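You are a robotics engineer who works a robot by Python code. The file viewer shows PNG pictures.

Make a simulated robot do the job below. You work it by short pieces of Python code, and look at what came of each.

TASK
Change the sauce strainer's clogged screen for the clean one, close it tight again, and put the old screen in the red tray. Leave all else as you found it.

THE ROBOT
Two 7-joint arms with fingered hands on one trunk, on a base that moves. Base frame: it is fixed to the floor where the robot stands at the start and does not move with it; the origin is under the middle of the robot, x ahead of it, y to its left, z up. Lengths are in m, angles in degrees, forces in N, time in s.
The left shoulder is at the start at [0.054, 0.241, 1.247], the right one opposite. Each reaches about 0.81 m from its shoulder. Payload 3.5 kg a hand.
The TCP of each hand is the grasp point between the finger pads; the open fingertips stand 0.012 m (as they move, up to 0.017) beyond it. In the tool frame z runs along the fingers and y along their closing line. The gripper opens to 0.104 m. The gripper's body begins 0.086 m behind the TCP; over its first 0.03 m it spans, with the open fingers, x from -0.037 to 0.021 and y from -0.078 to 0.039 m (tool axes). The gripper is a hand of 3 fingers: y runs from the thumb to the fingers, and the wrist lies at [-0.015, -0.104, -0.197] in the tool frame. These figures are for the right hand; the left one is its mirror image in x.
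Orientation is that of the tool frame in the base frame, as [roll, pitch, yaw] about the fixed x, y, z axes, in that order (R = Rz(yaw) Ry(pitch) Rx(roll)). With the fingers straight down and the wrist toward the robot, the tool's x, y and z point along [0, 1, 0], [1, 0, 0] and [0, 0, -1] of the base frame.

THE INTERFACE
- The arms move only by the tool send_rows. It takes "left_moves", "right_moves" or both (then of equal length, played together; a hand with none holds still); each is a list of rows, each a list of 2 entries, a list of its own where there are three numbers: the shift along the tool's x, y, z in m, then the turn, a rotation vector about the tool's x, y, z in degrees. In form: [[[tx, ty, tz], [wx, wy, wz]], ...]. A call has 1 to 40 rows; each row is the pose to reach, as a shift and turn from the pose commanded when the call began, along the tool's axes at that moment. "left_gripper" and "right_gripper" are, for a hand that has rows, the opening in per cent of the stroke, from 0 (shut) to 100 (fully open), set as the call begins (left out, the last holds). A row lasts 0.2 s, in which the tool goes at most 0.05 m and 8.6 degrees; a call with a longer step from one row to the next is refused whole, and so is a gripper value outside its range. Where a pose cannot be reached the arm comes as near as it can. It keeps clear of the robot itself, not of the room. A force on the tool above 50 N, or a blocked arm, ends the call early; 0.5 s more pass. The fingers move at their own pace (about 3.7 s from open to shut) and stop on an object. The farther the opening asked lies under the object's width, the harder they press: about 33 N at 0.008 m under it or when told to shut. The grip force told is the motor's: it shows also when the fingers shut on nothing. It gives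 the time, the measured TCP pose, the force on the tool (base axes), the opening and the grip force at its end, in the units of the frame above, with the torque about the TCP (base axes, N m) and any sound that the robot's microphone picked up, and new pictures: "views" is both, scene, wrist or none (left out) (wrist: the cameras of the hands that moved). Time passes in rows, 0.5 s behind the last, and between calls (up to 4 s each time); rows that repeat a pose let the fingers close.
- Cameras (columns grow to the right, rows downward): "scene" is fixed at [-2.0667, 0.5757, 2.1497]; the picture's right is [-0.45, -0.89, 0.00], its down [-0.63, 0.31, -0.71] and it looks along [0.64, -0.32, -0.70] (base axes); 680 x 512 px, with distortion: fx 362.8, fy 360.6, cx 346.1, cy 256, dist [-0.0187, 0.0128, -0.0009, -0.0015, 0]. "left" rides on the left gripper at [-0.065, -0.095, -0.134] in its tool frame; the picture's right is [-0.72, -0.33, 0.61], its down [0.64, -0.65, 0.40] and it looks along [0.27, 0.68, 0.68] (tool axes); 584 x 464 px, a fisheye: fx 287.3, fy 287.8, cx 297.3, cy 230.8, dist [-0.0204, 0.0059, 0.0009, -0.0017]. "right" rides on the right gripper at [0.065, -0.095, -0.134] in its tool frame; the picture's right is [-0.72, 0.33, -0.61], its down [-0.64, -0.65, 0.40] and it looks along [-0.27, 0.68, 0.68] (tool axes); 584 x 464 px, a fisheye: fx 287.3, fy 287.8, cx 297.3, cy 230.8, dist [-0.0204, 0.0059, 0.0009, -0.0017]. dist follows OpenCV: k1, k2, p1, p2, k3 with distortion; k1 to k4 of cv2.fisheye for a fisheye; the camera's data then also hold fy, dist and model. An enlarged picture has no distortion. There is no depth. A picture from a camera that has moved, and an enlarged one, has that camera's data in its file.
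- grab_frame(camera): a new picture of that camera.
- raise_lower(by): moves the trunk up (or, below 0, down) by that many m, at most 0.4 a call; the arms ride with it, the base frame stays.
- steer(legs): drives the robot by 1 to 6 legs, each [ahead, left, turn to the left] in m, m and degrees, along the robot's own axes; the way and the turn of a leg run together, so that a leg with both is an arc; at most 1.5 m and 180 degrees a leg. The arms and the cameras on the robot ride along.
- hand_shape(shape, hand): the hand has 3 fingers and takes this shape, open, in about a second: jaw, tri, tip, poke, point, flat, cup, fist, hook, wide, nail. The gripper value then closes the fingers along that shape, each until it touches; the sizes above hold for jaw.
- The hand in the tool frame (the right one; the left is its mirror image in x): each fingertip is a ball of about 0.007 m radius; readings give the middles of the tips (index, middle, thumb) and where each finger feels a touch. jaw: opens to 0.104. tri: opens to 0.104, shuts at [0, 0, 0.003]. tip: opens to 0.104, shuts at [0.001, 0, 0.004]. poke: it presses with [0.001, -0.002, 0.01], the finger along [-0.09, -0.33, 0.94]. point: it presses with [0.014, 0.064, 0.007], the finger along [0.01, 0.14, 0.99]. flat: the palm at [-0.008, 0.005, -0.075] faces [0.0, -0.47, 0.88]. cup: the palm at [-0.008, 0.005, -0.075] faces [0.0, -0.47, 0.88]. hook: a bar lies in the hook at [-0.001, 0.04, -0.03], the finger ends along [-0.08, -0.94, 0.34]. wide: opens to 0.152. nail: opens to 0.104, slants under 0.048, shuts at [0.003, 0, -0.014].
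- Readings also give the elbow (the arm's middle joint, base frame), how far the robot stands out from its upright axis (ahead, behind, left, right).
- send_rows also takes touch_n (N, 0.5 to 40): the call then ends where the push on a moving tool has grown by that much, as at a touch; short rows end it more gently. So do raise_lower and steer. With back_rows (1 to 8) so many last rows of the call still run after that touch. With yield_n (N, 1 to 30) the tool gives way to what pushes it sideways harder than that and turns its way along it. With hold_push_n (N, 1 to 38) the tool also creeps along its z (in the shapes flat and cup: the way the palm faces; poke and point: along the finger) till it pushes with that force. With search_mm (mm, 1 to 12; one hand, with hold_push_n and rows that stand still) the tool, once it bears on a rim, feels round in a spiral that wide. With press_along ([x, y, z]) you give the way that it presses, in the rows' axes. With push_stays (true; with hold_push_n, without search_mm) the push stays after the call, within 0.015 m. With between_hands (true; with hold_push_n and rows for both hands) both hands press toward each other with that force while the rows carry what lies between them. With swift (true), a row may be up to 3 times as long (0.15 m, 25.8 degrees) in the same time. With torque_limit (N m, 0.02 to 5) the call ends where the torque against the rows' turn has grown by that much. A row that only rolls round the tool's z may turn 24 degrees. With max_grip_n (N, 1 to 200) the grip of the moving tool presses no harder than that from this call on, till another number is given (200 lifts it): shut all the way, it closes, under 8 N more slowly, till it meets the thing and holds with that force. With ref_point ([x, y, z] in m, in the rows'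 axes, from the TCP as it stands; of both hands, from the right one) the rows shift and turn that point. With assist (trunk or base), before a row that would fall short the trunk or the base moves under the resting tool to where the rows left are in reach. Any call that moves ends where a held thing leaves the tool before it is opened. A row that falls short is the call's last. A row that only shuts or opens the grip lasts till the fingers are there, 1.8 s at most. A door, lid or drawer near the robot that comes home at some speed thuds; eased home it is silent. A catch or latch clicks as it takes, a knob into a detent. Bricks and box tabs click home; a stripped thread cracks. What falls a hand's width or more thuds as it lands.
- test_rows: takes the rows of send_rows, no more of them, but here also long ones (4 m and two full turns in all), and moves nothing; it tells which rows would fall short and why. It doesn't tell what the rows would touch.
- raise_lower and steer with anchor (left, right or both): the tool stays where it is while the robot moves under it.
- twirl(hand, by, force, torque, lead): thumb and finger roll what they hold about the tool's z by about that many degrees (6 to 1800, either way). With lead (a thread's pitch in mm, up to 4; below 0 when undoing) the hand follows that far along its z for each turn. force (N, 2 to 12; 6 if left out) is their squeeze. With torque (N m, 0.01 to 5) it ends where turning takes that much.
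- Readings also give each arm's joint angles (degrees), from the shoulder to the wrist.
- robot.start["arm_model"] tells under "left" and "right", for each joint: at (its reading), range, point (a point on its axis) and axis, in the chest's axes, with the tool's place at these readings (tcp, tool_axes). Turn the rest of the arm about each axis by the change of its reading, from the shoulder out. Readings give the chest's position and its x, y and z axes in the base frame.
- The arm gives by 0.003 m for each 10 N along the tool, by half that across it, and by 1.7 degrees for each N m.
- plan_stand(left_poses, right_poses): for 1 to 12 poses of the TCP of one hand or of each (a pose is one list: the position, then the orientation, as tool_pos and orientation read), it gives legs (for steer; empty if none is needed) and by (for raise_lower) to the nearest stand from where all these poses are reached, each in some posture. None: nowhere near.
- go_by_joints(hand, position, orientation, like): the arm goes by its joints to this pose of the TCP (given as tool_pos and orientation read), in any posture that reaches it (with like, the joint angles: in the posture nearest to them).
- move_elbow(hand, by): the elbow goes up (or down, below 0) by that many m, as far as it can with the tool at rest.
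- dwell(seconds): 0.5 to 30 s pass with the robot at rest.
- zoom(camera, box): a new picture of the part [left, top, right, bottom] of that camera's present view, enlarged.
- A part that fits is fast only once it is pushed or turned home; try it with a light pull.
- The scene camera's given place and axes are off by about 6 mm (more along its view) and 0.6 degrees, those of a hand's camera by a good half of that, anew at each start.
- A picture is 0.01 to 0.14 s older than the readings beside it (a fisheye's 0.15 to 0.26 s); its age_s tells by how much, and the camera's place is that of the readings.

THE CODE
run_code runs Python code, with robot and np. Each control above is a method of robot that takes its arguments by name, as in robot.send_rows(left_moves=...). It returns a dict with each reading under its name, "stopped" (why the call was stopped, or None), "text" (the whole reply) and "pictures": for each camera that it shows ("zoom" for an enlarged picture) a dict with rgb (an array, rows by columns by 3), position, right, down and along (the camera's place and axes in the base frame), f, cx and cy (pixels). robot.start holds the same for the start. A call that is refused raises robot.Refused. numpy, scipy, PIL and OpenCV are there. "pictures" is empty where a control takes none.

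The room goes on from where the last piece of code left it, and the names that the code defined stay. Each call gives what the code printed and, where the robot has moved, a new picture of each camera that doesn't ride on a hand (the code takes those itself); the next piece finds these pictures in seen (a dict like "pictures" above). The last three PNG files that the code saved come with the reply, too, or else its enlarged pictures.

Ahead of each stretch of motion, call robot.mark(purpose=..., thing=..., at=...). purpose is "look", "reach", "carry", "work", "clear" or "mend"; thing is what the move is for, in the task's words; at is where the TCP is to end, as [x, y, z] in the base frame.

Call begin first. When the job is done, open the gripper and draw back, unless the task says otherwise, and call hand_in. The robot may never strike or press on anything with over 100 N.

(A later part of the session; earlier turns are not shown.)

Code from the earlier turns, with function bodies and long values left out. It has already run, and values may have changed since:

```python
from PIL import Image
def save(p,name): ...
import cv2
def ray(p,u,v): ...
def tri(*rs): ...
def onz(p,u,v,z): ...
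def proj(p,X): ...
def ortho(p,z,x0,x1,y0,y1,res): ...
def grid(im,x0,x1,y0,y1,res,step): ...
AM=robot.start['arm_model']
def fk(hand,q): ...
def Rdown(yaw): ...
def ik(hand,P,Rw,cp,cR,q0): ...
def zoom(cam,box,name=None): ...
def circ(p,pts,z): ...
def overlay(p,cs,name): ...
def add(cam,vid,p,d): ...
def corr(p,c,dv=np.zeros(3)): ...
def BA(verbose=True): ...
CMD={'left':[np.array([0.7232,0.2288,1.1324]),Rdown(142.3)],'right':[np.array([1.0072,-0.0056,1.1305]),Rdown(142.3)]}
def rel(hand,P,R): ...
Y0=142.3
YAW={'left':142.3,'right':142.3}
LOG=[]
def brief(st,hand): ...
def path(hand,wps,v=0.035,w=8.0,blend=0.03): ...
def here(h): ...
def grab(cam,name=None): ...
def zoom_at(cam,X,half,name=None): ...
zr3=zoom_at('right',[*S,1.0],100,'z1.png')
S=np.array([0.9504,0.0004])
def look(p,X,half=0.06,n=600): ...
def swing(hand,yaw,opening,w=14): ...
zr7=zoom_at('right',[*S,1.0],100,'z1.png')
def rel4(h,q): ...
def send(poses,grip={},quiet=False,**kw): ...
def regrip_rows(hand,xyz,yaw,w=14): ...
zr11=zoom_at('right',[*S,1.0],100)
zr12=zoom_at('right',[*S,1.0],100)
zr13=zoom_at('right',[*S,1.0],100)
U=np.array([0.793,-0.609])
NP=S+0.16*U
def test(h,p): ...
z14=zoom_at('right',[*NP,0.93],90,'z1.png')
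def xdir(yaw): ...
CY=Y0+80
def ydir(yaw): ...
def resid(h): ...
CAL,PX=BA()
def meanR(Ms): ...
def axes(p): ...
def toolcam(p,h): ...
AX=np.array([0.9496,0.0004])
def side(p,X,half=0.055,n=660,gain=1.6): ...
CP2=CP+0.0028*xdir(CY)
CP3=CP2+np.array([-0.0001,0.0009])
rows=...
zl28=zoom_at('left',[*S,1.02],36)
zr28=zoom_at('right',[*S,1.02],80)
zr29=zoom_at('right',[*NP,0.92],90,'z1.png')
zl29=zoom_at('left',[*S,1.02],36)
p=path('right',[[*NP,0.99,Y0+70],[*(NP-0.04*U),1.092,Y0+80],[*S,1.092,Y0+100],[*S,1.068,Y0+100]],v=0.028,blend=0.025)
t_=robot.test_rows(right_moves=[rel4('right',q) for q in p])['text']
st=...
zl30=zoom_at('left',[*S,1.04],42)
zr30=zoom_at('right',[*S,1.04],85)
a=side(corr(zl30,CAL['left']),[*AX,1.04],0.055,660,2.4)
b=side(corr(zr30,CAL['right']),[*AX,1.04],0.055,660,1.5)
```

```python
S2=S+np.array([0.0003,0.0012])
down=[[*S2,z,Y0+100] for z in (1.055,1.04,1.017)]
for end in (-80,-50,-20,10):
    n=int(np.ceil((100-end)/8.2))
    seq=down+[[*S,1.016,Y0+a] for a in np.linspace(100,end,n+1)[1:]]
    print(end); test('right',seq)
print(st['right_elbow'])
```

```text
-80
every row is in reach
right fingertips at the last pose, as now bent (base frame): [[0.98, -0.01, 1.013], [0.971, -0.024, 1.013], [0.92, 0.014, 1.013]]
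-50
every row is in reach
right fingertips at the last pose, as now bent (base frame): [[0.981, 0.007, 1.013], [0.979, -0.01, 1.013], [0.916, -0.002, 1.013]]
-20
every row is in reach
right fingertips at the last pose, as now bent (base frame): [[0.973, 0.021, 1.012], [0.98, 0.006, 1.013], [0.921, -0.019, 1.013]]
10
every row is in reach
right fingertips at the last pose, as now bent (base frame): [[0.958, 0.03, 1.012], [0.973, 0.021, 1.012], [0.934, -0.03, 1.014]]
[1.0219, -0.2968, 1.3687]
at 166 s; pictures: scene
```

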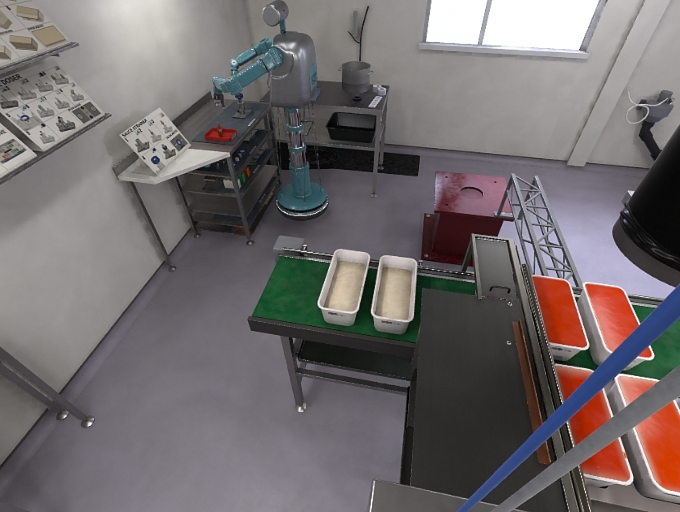

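```python
cp=np.array(st['chest position']); cR=meanR([np.array(st['chest axes']).T])
def track(hand,q,poses,sub=4):
    out=[]; q=np.array(q,float); rg=np.array(AM[hand]['range']); prev=None
    for P in poses:
        for Q in ([P] if prev is None else [prev+(np.array(P)-prev)*k/sub for k in range(1,sub+1)]):
            p=cR.T@(np.array(Q[:3])-cp); R=cR.T@Rdown(Q[3])
            def e(q):
                a,b,_=fk(hand,q); return np.r_[(a-p),0.3*cv2.Rodrigues(b@R.T)[0].ravel()]
            for it in range(6):
                e0=e(q); J=np.stack([(e(q+np.eye(7)[i]*0.1)-e0)/0.1 for i in range(7)],1)
                q=np.clip(q-J.T@np.linalg.solve(J@J.T+1e-10*np.eye(6),e0),rg[:,0],rg[:,1])
        prev=np.array(P,float); out.append(np.r_[P[3]-Y0,q,1000*np.linalg.norm(e(q))])
    return np.array(out)
seq=down+[[*S,1.016,Y0+a] for a in np.linspace(100,-80,19)[1:]]
print(track('right',st['right_joint angles'],seq).round(0))
print(track('right',[82.0, 18.5, -130.0, 54.8, -19.8, 47.2, 78.2],seq[2:]).round(0))
print([s['right_elbow'] for s,c in LOG[4:9]])
```

```text
[[ 100.   73.   27.  -98.   61.  -56.   57.   98.    0.]
 [ 100.   71.   25.  -98.   58.  -56.   56.   95.    0.]
 [ 100.   68.   23.  -98.   53.  -56.   56.   92.    0.]
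 [  90.   69.   27. -100.   62.  -58.   47.  104.    0.]
 [  80.   71.   31. -104.   69.  -61.   37.  117.    0.]
 [  70.   74.   32. -111.   75.  -67.   27.  134.    0.]
 [  60.   81.   31. -124.   81.  -77.   15.  159.    0.]
 [  50.   97.   17. -147.   86.  -50.   -8.  163.   73.]
 [  40.   97.   16. -147.   90.  -11.  -14.  133.   70.]
 [  30.   95.   18. -147.   92.   11.  -23.  116.   13.]
 [  20.   94.   17. -147.   94.   19.  -31.  118.    0.]
 [  10.   94.   15. -146.   95.   25.  -39.  121.    0.]
 [   0.   93.   13. -144.   94.   32.  -46.  125.    0.]
 [ -10.   92.   11. -142.   93.   38.  -52.  129.    0.]
 [ -20.   91.    9. -140.   91.   45.  -58.  132.    0.]
 [ -30.   89.    8. -138.   88.   51.  -63.  136.    0.]
 [ -40.   87.    6. -135.   84.   57.  -68.  139.    0.]
 [ -50.   86.    4. -133.   79.   63.  -73.  142.    0.]
 [ -60.   84.    2. -131.   73.   68.  -77.  145.    0.]
 [ -70.   82.    0. -128.   67.   73.  -81.  148.    0.]
 [ -80.   80.   -2. -126.   59.   77.  -85.  150.    0.]]
[[ 100.   81.   18. -130.   53.  -20.   48.   78.    0.]
 [  90.   83.   21. -132.   62.  -19.   37.   85.    0.]
 [  80.   86.   23. -134.   69.  -17.   26.   93.    0.]
 [  70.   88.   24. -138.   75.  -15.   16.  100.    0.]
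 [  60.   91.   23. -142.   81.  -11.    5.  107.    0.]
 [  50.   93.   21. -146.   85.   -6.   -5.  112.    0.]
 [  40.   94.   19. -147.   89.    3.  -14.  115.   12.]
 [  30.   94.   19. -147.   92.   12.  -23.  114.    3.]
 [  20.   94.   17. -147.   94.   19.  -31.  117.    0.]
 [  10.   94.   15. -145.   95.   25.  -39.  121.    0.]
 [   0.   93.   13. -144.   94.   32.  -46.  125.    0.]
 [ -10.   92.   12. -142.   93.   38.  -52.  128.    0.]
 [ -20.   90.   10. -140.   91.   45.  -58.  132.    0.]
 [ -30.   89.    8. -137.   88.   51.  -64.  135.    0.]
 [ -40.   87.    6. -135.   84.   57.  -69.  139.    0.]
 [ -50.   86.    4. -133.   79.   63.  -73.  142.    0.]
 [ -60.   84.    2. -130.   73.   68.  -77.  145.    0.]
 [ -70.   82.    0. -128.   67.   73.  -81.  148.    0.]
 [ -80.   79.   -2. -126.   59.   77.  -85.  150.    0.]]
[[0.9951, -0.2432, 1.3794], [0.9973, -0.2496, 1.375], [0.9251, -0.2054, 1.3232], [1.0003, -0.2523, 1.3816], [0.926, -0.2077, 1.3235]]
at 166 s; pictures: none, as the robot has not moved
```

```python
qg=track('right',[82.0, 18.5, -130.0, 54.8, -19.8, 47.2, 78.2],[[*S,1.021,Y0+100],[*S,1.068,Y0+100]])[-1,1:8]
e1=cp+cR@fk('right',qg)[2][3]; e0=cp+cR@fk('right',st['right_joint angles'])[2][3]
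print(qg,e0,e1)
robot.mark(purpose='carry',thing="sauce strainer's blue nut",at=[*S,1.017])
st=robot.move_elbow(hand='right',by=float(e1[2]-e0[2])); brief(st,'right'); print(st['right_elbow'])
zl30=zoom_at('left',[*S,1.04],42); zr30=zoom_at('right',[*S,1.04],85)
a=side(corr(zl30,CAL['left']),[*AX,1.04],0.055,660,2.4); b=side(corr(zr30,CAL['right']),[*AX,1.04],0.055,660,1.5)
Image.fromarray(np.hstack([a['rgb'],b['rgb']])).save('o3.png')
```

```text
[  89.8468   21.443  -131.6554   63.7207  -20.5125   46.3526   82.759 ] [ 1.0224 -0.293   1.3688] [ 1.0144 -0.2612  1.4259]
t 166.8 stopped: None | cmd [0.9504 0.0004 1.068 ] 242.3
   {'tool_pos': [0.9488, 0.0001, 1.0699], 'orientation': [-179.5, 0.0, -117.5], 'contact_force': [-0.1, 0.0, -0.1], 'moment': [0.01, 0.01, -0.02], 'finger_gap': 0.0434, 'grip_force': 33.6, 'fingertips': [[0.0049, 0.0317, 0.0045], [-0.0109, 0.031, 0.0049], [-0.0017, -0.0332, 0.0021]], 'joint angles': [89.4, 21.9, -129.9, 64.3, -23.5, 46.5, 84.7]}
   > right_touch: [[0.0062, 0.0282, 0.0039], [-0.0093, 0.0263, 0.0038], [-0.0001, -0.0288, 0.0031]]
[1.0153, -0.2627, 1.4264]
at 167 s; pictures: scene, o3.png
```

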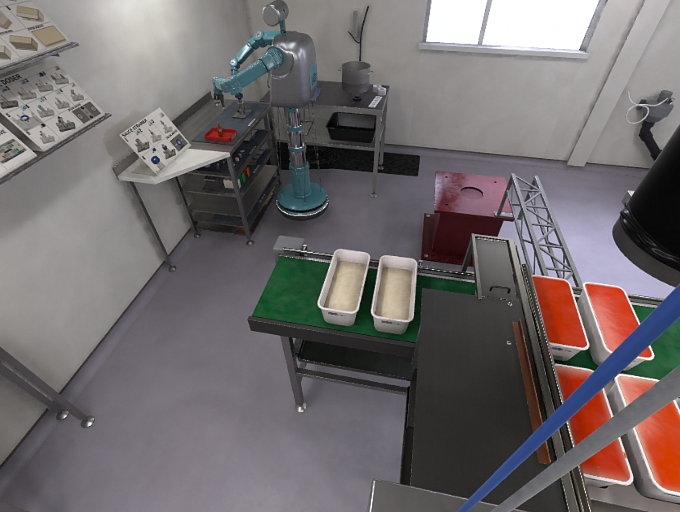

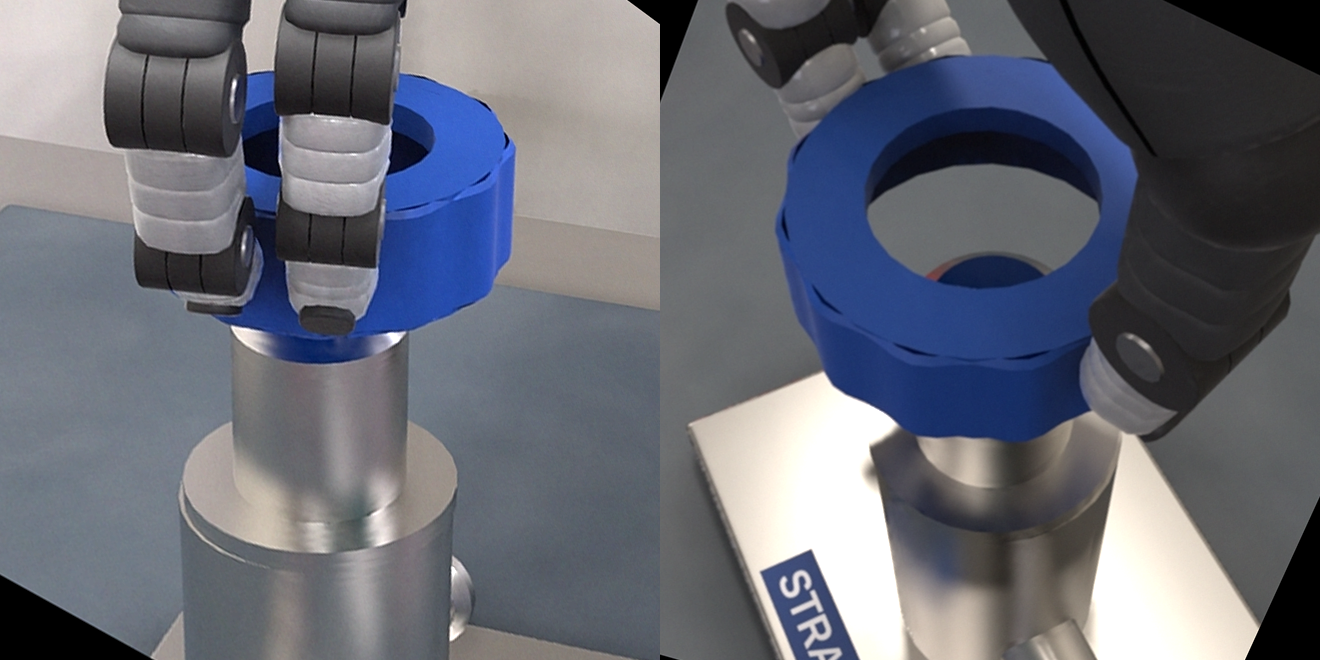

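```python
S2=S+np.array([0.0010,0.0016])
rows=[[*S2,z,Y0+100] for z in [1.066]+list(np.arange(1.062,1.029,-0.004))+list(np.arange(1.027,1.0085,-0.002))]
robot.mark(purpose='carry',thing="sauce strainer's blue nut",at=[*S2,1.017])
st=send({'right':rows},touch_n=5); print(len(rows))
def pair(name='o3.png',z=1.02):
    global zlx,zrx
    zlx=zoom_at('left',[*S,z],42); zrx=zoom_at('right',[*S,z],95)
    a=side(corr(zlx,CAL['left']),[*AX,z],0.055,660,2.4); b=side(corr(zrx,CAL['right']),[*AX,z],0.055,660,1.5)
    Image.fromarray(np.hstack([a['rgb'],b['rgb']])).save(name)
pair()
Image.fromarray(np.hstack([look(corr(q,CAL['right']),[*S,1.01],0.045,500)['rgb'] for q in (zr12,zr13,zrx)])).save('o1.png')
```

```text
t 170.9 stopped: stopped in row 18 (right hand): the force on the tool changed by as much as was asked; the commanded pose now lies on the row's line, as far along as the tool got | cmd [0.9509 0.0009 1.0192] 242.6
   {'tool_pos': [0.9509, 0.0009, 1.0192], 'orientation': [-179.7, 0.0, -117.4], 'contact_force': [0.4, 0.1, 0.4], 'moment': [0.02, -0.03, 0.02], 'finger_gap': 0.0429, 'grip_force': 32.5, 'fingertips': [[0.007, 0.0322, 0.0039], [-0.0109, 0.031, 0.0049], [-0.0017, -0.0332, 0.0021]], 'joint angles': [80.6, 18.3, -127.6, 53.5, -23.3, 48.0, 79.6]}
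   > right_touch: [[0.0058, 0.0282, 0.0044], [-0.0093, 0.0261, 0.0033], [0.0, -0.029, 0.0027]]
   > right joints allow a turn about the tool's z of: [50.0, -20.0]
   > stopped in row 18 (right hand): the force on the tool changed by as much as was asked; the commanded pose now lies on the row's line, as far along as the tool got
20
at 171 s; pictures: scene, o3.png, o1.png
```

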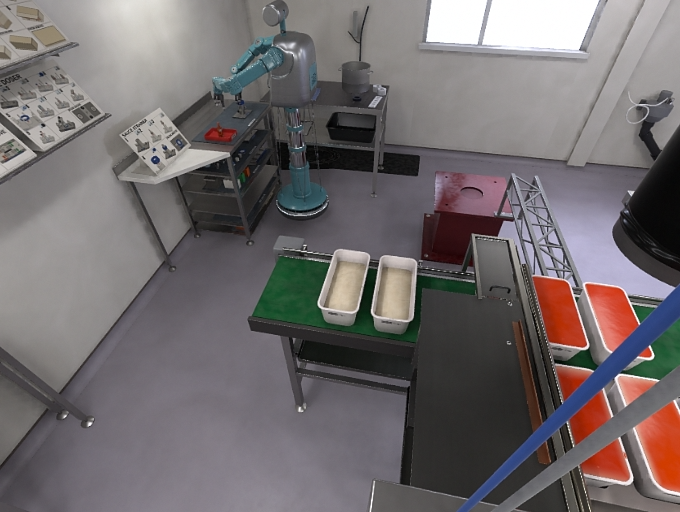

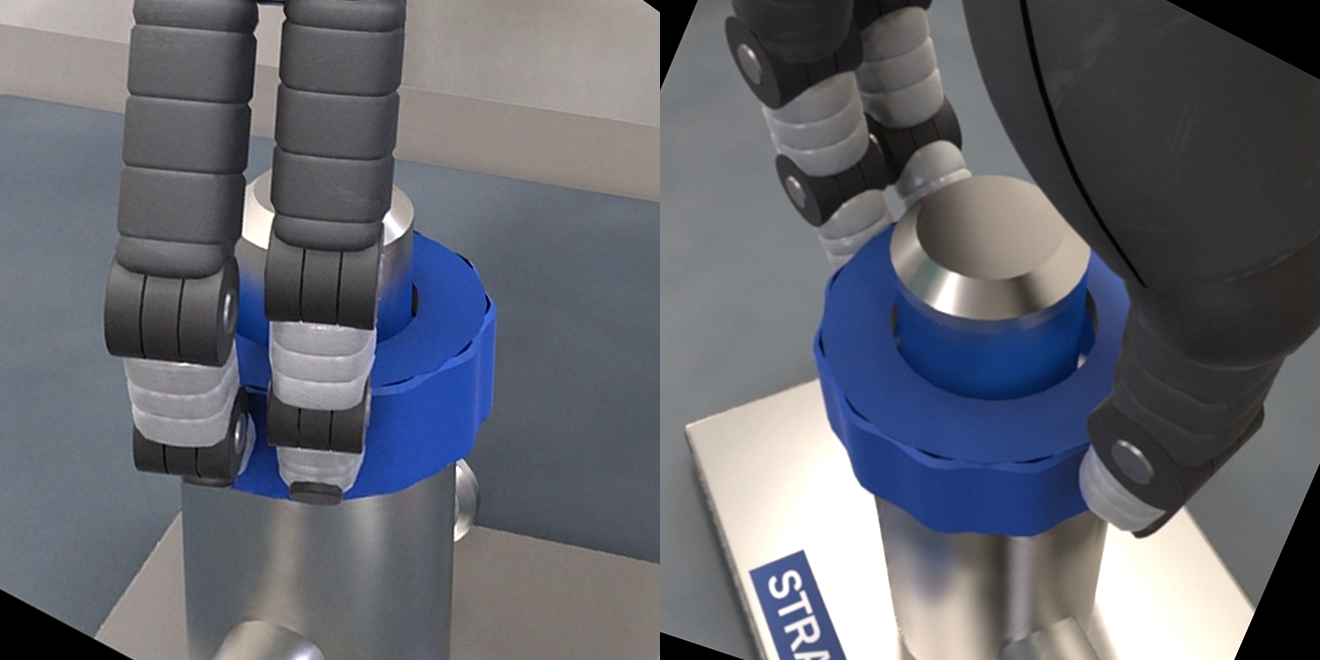

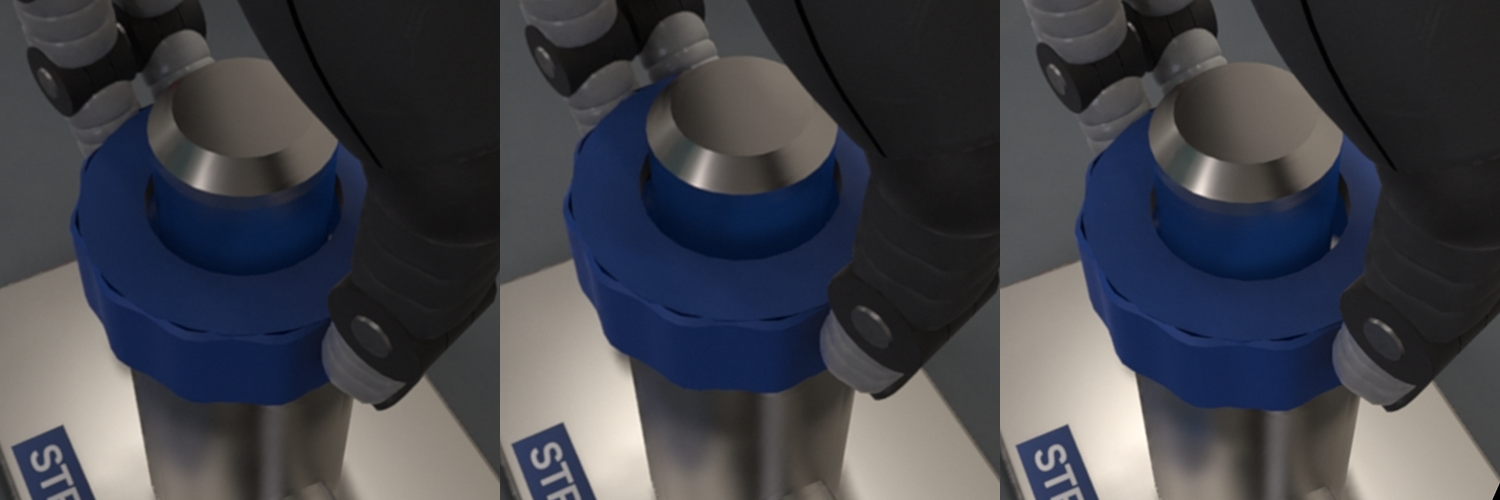

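```python
CMD['right']=[np.array([*S2,1.0178]),Rdown(Y0+100)]; YAW['right']=Y0+100
A_=np.array([0.9506,0.0008]); e_=0.0012
p=path('right',[[*S2,1.0163,Y0-80]],w=8.0)
c0=S2-(A_-e_*xdir(Y0+100))
for i,q in enumerate(p):
    q[:2]=A_-e_*xdir(q[3])+c0*max(0,1-i/4); q[2]-=0.0015*min(1,(i+1)/2)
robot.mark(purpose='work',thing="sauce strainer's blue nut",at=[float(v) for v in p[-1][:3]])
st=send({'right':list(p)+[p[-1]]*2},torque_limit=0.7)
pair()
Image.fromarray(np.hstack([look(corr(q,CAL['right']),[*S,1.01],0.045,500)['rgb'] for q in (zr3,zr11,zrx)])).save('o1.png')
```

```text
t 176.5 stopped: None | cmd [ 0.95   -0.0003  1.0148] 62.3
   {'tool_pos': [0.9492, -0.0022, 1.0171], 'orientation': [179.9, 0.1, 62.7], 'contact_force': [0.7, 0.8, 4.1], 'moment': [0.07, 0.08, 0.0], 'finger_gap': 0.0429, 'grip_force': 33.3, 'fingertips': [[0.007, 0.0322, 0.0039], [-0.0109, 0.031, 0.0049], [0.0004, -0.0335, 0.0023]], 'joint angles': [68.4, 3.3, -103.2, 60.1, 54.6, -97.2, 144.7]}
   > left_mean force: [0.21, -0.22, 0.15]
   > right_mean force: [1.16, -0.41, 3.82]
   > right_touch: [[0.0063, 0.0282, 0.0034], [-0.0091, 0.0258, 0.0039], [0.0013, -0.0288, 0.0028]]
   > right joints allow a turn about the tool's z of: [30.0, -140.0]
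at 177 s; pictures: scene, o3.png, o1.png
```

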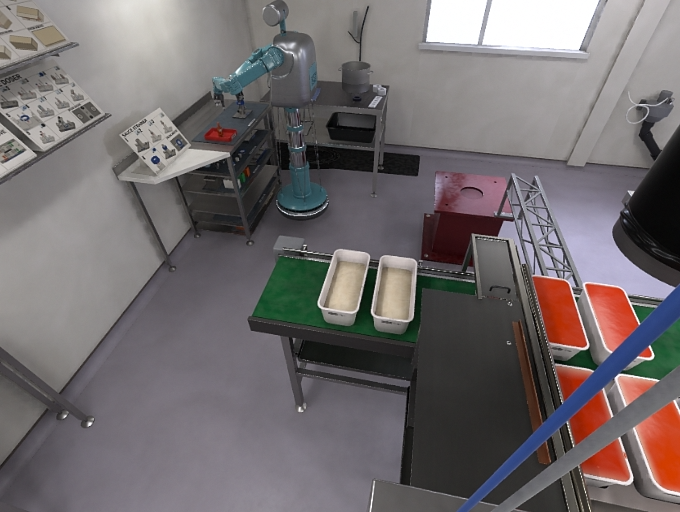

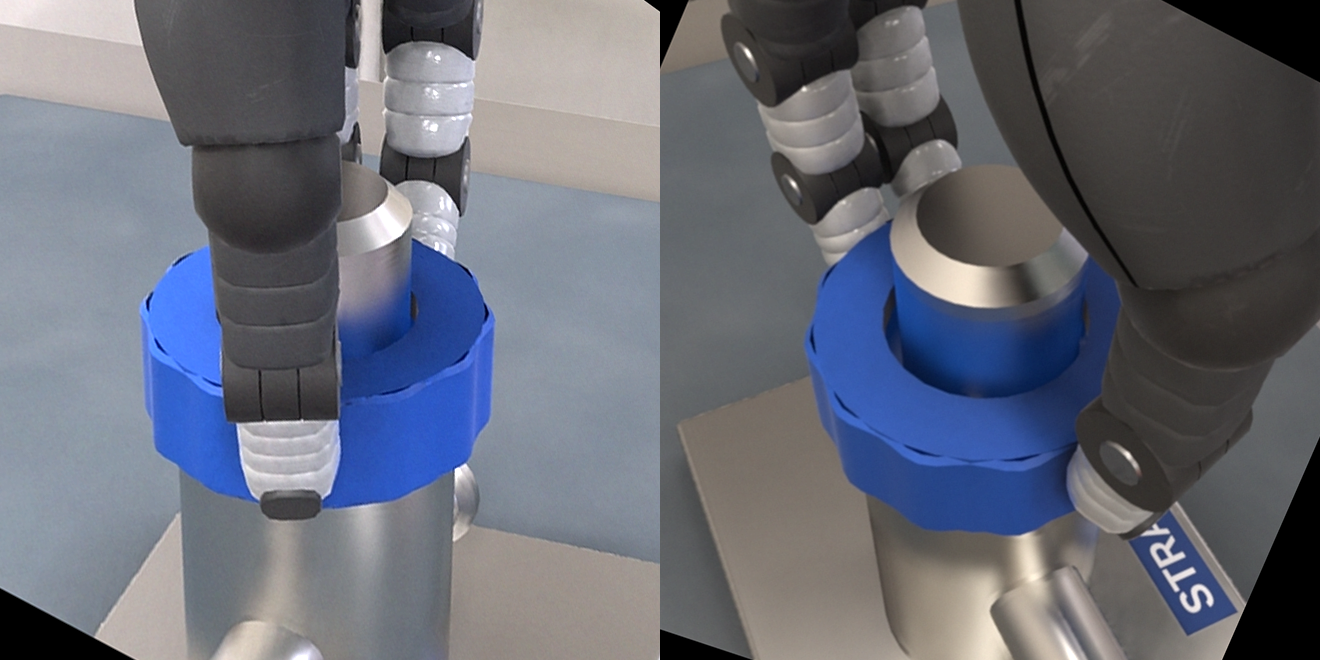

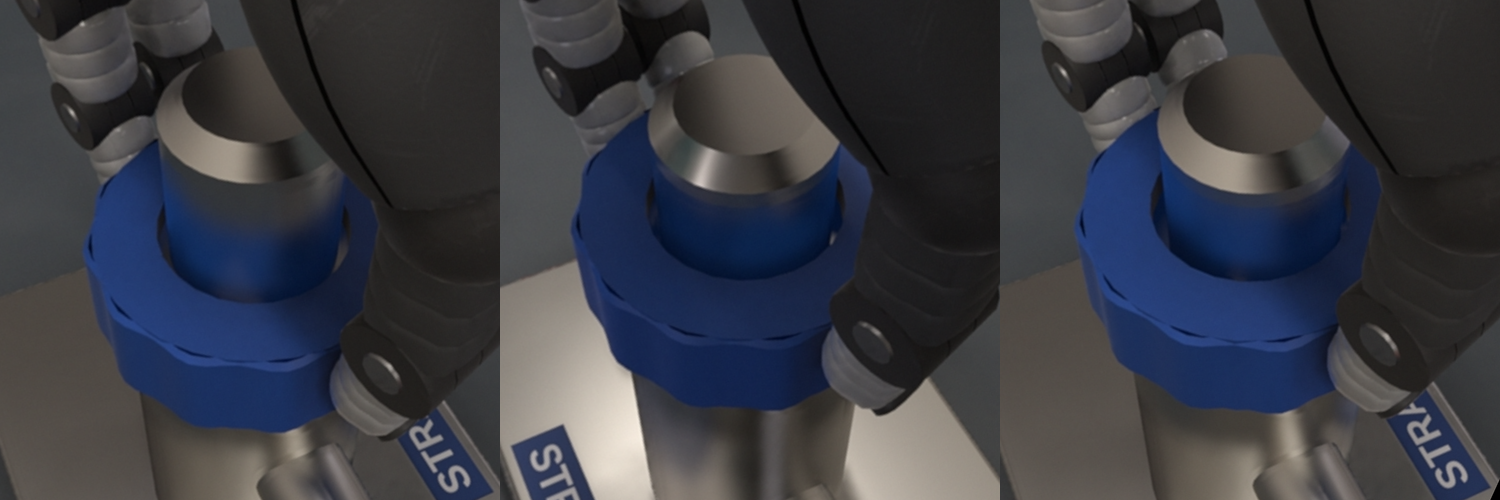

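```python
S3=np.array([0.9506,0.0005])
def tighten_stroke(z,lim=0.7):
    robot.mark(purpose='work',thing="sauce strainer's blue nut",at=[*S3,z-0.002])
    st=send({'right':regrip_rows('right',[*S3,z],Y0+100)},{'right':74},quiet=True)
    print('swing',st['stopped'],st['right_orientation'],st['right_joint angles'])
    if st['stopped'] is not None: return st
    p=path('right',[[*S3,z-0.002,Y0-80]],w=8.4)
    return send({'right':[here('right')]+list(p)},{'right':0},torque_limit=lim)
for z in (1.0155,1.014):
    st=tighten_stroke(z)
    if st['stopped'] is not None or np.linalg.norm(st['right_contact_force'])>12: break
pair()
```

```text
swing None [-179.5, 0.1, -117.3] [82.5, 17.0, -133.6, 54.4, -15.9, 46.3, 76.0]
t 188.4 stopped: None | cmd [0.9506 0.0005 1.0135] 62.3
   {'tool_pos': [0.9501, -0.0003, 1.014], 'orientation': [179.9, 0.4, 62.6], 'contact_force': [4.0, 3.5, 0.1], 'moment': [0.02, 0.14, 0.0], 'finger_gap': 0.0429, 'grip_force': 33.0, 'fingertips': [[0.0066, 0.0314, 0.0041], [-0.0102, 0.032, 0.0046], [0.0008, -0.0328, 0.0034]], 'joint angles': [68.5, 2.7, -103.8, 58.8, 55.2, -96.6, 144.5]}
   > right_touch: [[0.0055, 0.0287, 0.0046], [-0.0108, 0.0276, 0.0037], [0.0012, -0.028, 0.0029]]
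   > right joints allow a turn about the tool's z of: [30.0, -140.0]
swing None [-179.8, 0.0, -117.4] [82.4, 16.7, -133.9, 53.7, -15.0, 46.6, 75.6]
t 200.6 stopped: None | cmd [0.9506 0.0005 1.012 ] 62.3
   {'tool_pos': [0.9496, -0.0001, 1.0134], 'orientation': [179.9, 0.3, 62.7], 'contact_force': [4.5, 4.0, 0.5], 'moment': [0.06, 0.07, 0.05], 'finger_gap': 0.0426, 'grip_force': 32.9, 'fingertips': [[0.0064, 0.0324, 0.0039], [-0.0124, 0.0306, 0.004], [0.0013, -0.033, 0.0031]], 'joint angles': [68.4, 2.7, -103.8, 58.8, 55.0, -96.5, 144.5]}
   > right_touch: [[0.0063, 0.0285, 0.004], [-0.0097, 0.027, 0.0043], [0.0009, -0.0288, 0.0035]]
   > right joints allow a turn about the tool's z of: [30.0, -140.0]
at 201 s; pictures: scene, o3.png
```

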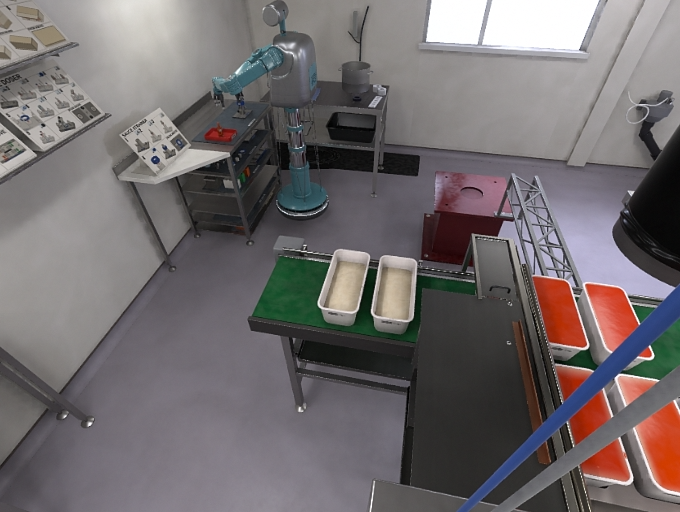

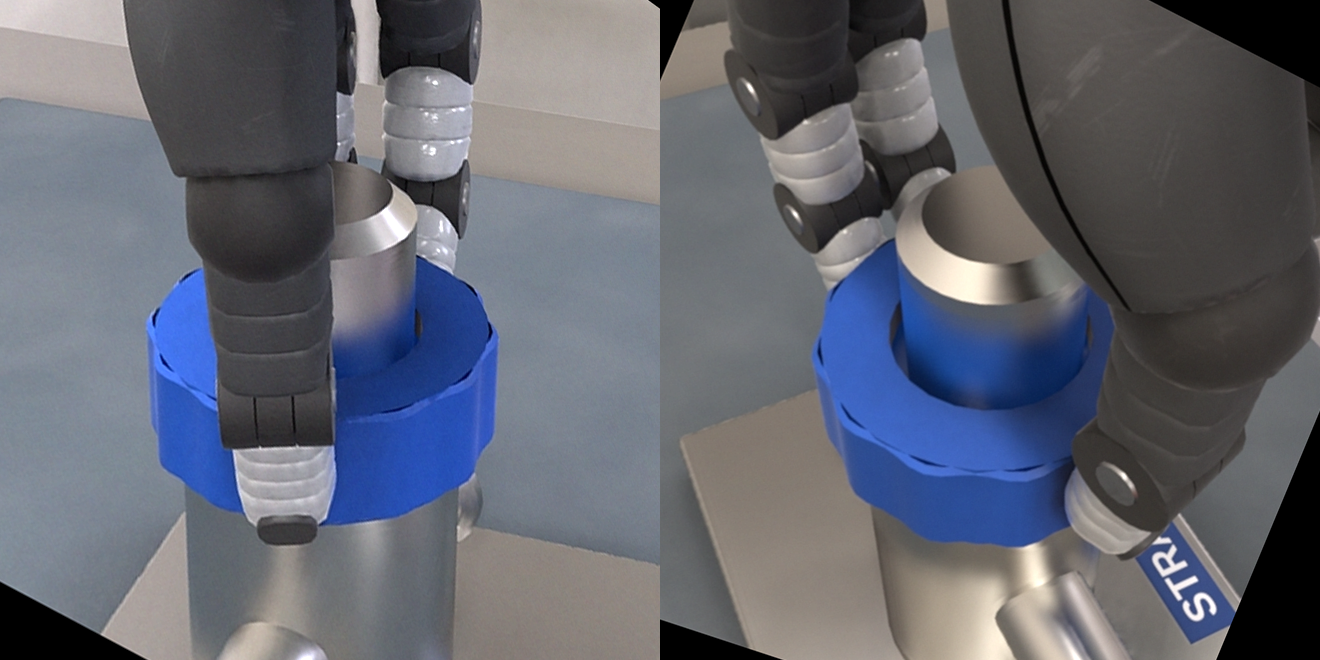

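```python
S3=np.array([0.9510,0.0009])
for z in (1.0125,1.011):
    st=tighten_stroke(z)
    if st['stopped'] is not None or np.linalg.norm(st['right_contact_force'])>12: break
pair()
Image.fromarray(np.hstack([look(corr(q,CAL['right']),[*S,1.01],0.045,500)['rgb'] for q in (zr3,zr7,zrx)])).save('o1.png')
```

```text
swing None [180.0, 0.0, -117.2] [82.3, 16.2, -134.9, 52.8, -13.5, 47.0, 74.3]
t 212.9 stopped: None | cmd [0.951  0.0009 1.0105] 62.3
   {'tool_pos': [0.9491, -0.0004, 1.0098], 'orientation': [180.0, 0.1, 62.4], 'contact_force': [1.0, 1.6, 0.2], 'moment': [0.03, 0.01, 0.01], 'finger_gap': 0.0427, 'grip_force': 32.7, 'fingertips': [[0.005, 0.0316, 0.0032], [-0.0115, 0.0311, 0.0032], [0.0008, -0.033, 0.0025]], 'joint angles': [67.8, 2.8, -103.3, 58.6, 54.3, -96.4, 144.7]}
   > right_touch: [[0.0055, 0.0281, 0.004], [-0.0091, 0.0275, 0.0043], [0.001, -0.0293, 0.0028]]
   > right joints allow a turn about the tool's z of: [30.0, -140.0]
swing None [-179.7, -0.1, -117.4] [81.8, 16.2, -134.1, 52.6, -14.5, 46.8, 75.0]
t 224.4 stopped: None | cmd [0.951  0.0009 1.009 ] 62.3
   {'tool_pos': [0.9497, -0.0014, 1.0096], 'orientation': [-179.9, 0.6, 62.5], 'contact_force': [3.2, 2.4, 0.6], 'moment': [0.1, 0.04, 0.07], 'finger_gap': 0.0432, 'grip_force': 33.2, 'fingertips': [[0.006, 0.0323, 0.0035], [-0.0109, 0.0295, 0.0035], [0.001, -0.0341, 0.003]], 'joint angles': [67.0, 2.7, -101.9, 57.7, 53.2, -96.7, 143.4]}
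   > right_touch: [[0.0059, 0.0275, 0.0043], [-0.0094, 0.0278, 0.0039], [0.0025, -0.0287, 0.0029]]
   > right joints allow a turn about the tool's z of: [30.0, -140.0]
at 224 s; pictures: scene, o3.png, o1.png
```

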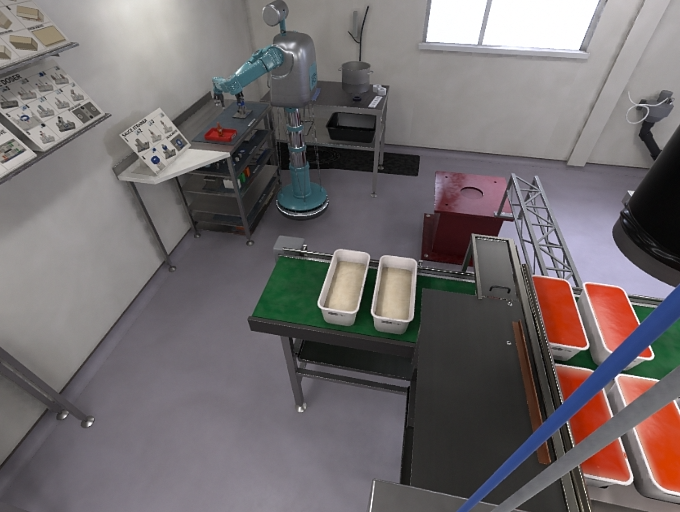

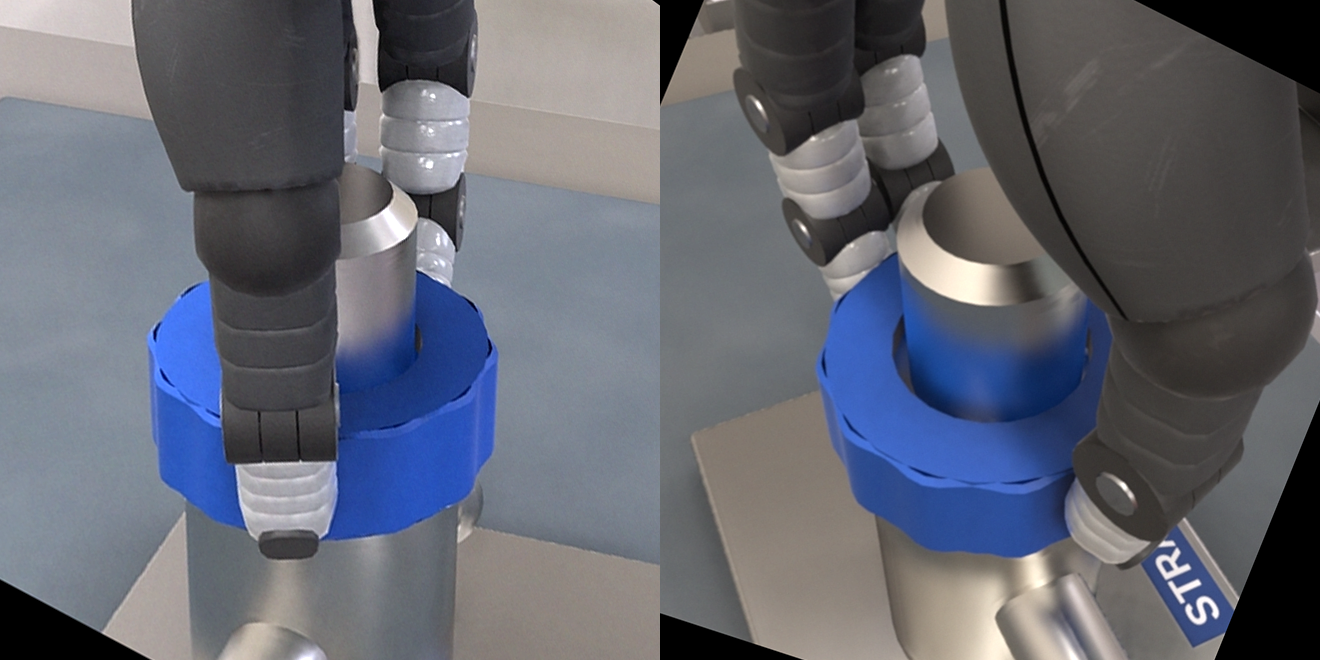

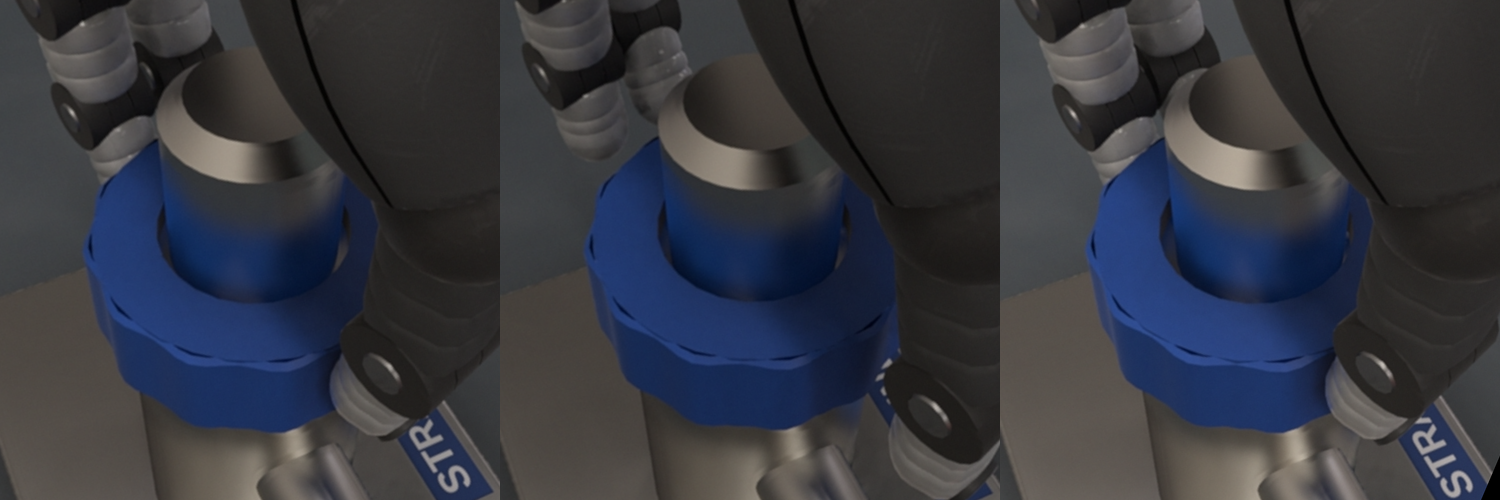

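```python
z=1.0085
robot.mark(purpose='work',thing="sauce strainer's blue nut",at=[*S3,z-0.002])
st=send({'right':regrip_rows('right',[*S3,z],Y0+100)},{'right':74},quiet=True); print(st['stopped'],st['right_joint angles'])
ang=[100,96.5,90]+list(np.arange(81.7,-36,-8.3))
a=ang[-1]
for d in [7,6,5,4]+[3]*16:
    a-=d; ang.append(a)
rows=[[*S3,z-0.002*(100-a)/180,Y0+a] for a in ang]; print(len(rows),ang[-1])
t_=robot.test_rows(right_moves=[rel4('right',q) for q in rows])['text']; print(t_)
if st['stopped'] is None and t_.startswith('every'):
    st=send({'right':rows},{'right':0},torque_limit=0.9)
pair()
Image.fromarray(np.hstack([look(corr(q,CAL['right']),[*S,1.01],0.045,500)['rgb'] for q in (zr3,zr7,zrx)])).save('o1.png')
R40=grab('right','r.png'); print(proj(corr(R40,CAL['right']),np.array([PX[k] for k in ('pLB','pLF','pRF','pRB')])))
```

```text
None [81.7, 15.9, -134.7, 52.1, -13.5, 47.2, 74.4]
38 -104.49999999999996
every row is in reach
right fingertips at the last pose, as now bent (base frame): [[0.982, -0.032, 1.003], [0.969, -0.043, 1.003], [0.92, 0.037, 1.003]]
t 238.8 stopped: None | cmd [0.951  0.0009 1.0062] 37.8
   {'tool_pos': [0.9505, 0.0007, 1.007], 'orientation': [179.9, 0.0, 38.5], 'contact_force': [4.4, 2.1, 3.1], 'moment': [0.04, -0.01, 0.34], 'finger_gap': 0.0428, 'grip_force': 33.0, 'fingertips': [[0.0073, 0.0317, 0.0036], [-0.0112, 0.0317, 0.0039], [-0.0027, -0.033, 0.0032]], 'joint angles': [64.7, -8.7, -96.3, 30.4, 58.5, -98.9, 149.3]}
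   > right_touch: [[0.0053, 0.0273, 0.0035], [-0.0089, 0.028, 0.0038], [-0.002, -0.0285, 0.0028]]
   > right joints allow a turn about the tool's z of: [0.0, -220.0]
[[142.3907 388.6114]
 [268.7368 421.8876]
 [296.2728 265.207 ]
 [203.8871 213.5566]]
at 239 s; pictures: scene, o3.png, o1.png, r.png
```

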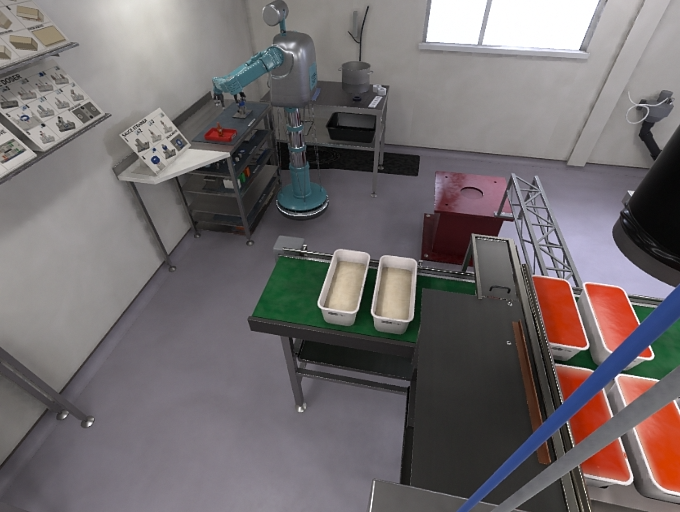

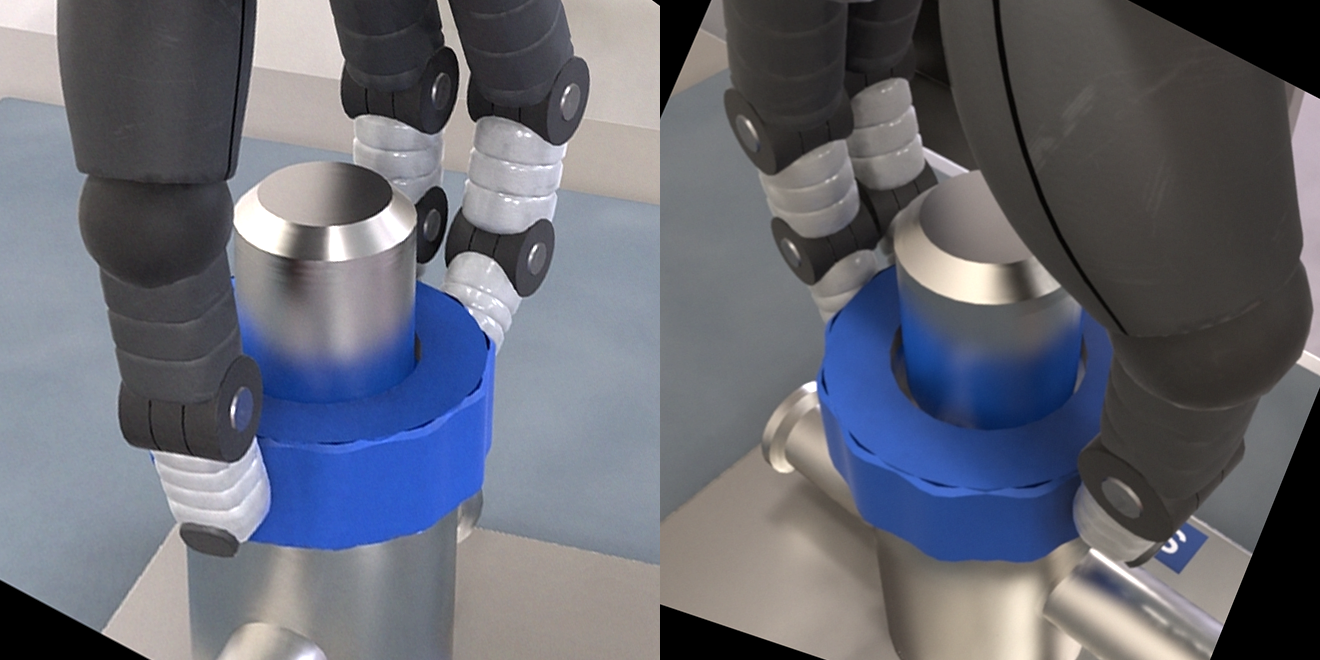

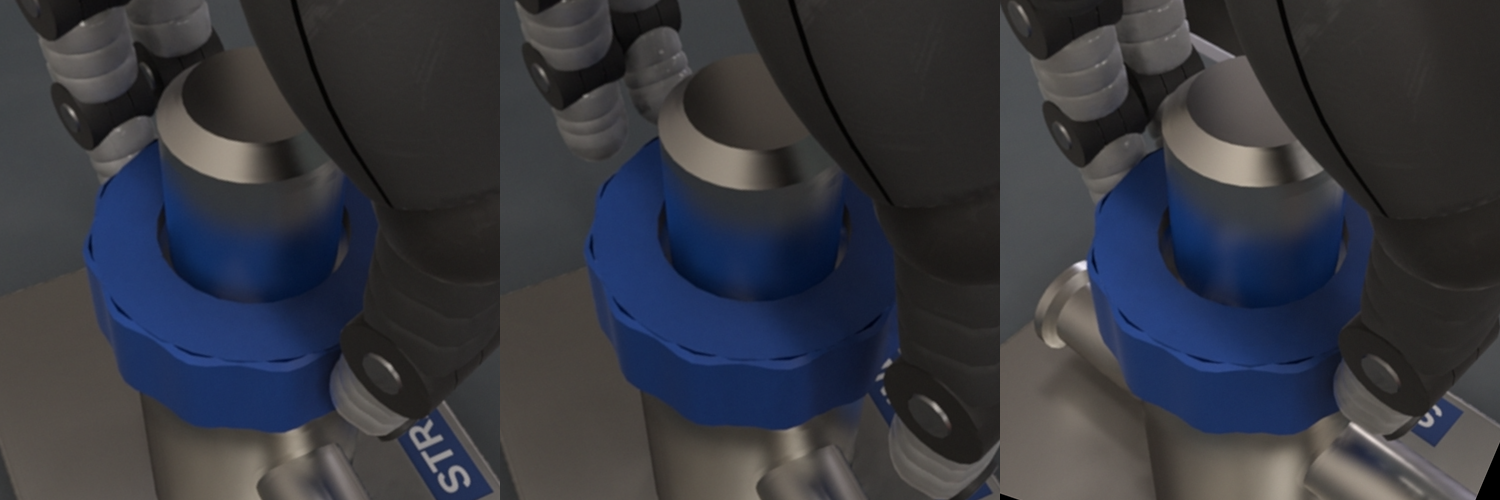

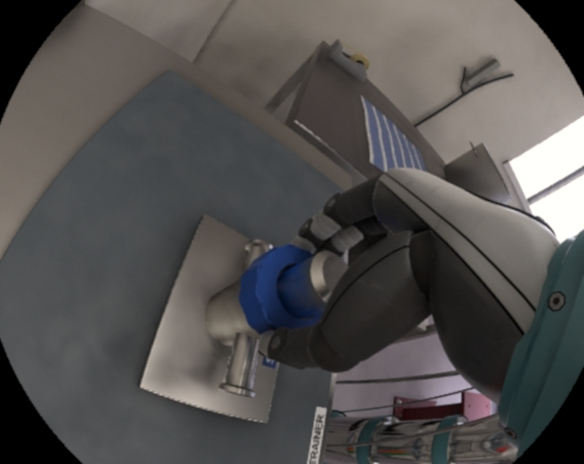

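```python
z=1.0068
robot.mark(purpose='work',thing="sauce strainer's blue nut",at=[*S3,z])
st=send({'right':regrip_rows('right',[*S3,z],Y0-42)},{'right':74},quiet=True); print(st['stopped'],st['right_joint angles'])
zl41=zoom_at('left',[*S,1.02],42)
rows=[here('right')]+[[*S3,z,Y0-42-2.0*k] for k in range(1,24)]
if st['stopped'] is None:
    st=send({'right':rows},{'right':0},torque_limit=0.9)
pair()
Image.fromarray(np.hstack([side(corr(q,CAL['left']),[*AX,1.02],0.055,660,2.4)['rgb'] for q in (zl41,zlx)])).save('o1.png')
R41=grab('right','r.png'); print(proj(corr(R41,CAL['right']),np.array([PX[k] for k in ('pLB','pLF','pRF','pRB')])))
```

```text
None [69.0, 14.5, -108.2, 80.9, 37.9, -84.3, 125.1]
t 248.0 stopped: stopped in row 11 (right hand): the torque grew by the amount asked; the commanded pose is now the measured one | cmd [ 0.9502 -0.0011  1.006 ] 85.7
   {'tool_pos': [0.9502, -0.0011, 1.006], 'orientation': [179.9, 0.0, 85.7], 'contact_force': [0.2, -1.3, 0.8], 'moment': [0.0, 0.01, 0.82], 'finger_gap': 0.0418, 'grip_force': 33.5, 'fingertips': [[0.0074, 0.0322, 0.0041], [-0.0107, 0.0307, 0.0041], [-0.0007, -0.0329, 0.0033]], 'joint angles': [67.2, 10.2, -104.6, 73.4, 42.6, -90.7, 132.7]}
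   > right_touch: [[0.0062, 0.0292, 0.0043], [-0.0102, 0.0273, 0.004], [-0.0003, -0.0272, 0.003]]
   > right joints allow a turn about the tool's z of: [50.0, -120.0]
   > stopped in row 11 (right hand): the torque grew by the amount asked; the commanded pose is now the measured one
[[119.1523 282.9701]
 [178.83   418.3801]
 [317.9448 335.1847]
 [273.1061 238.4625]]
at 248 s; pictures: scene, o3.png, o1.png, r.png
```

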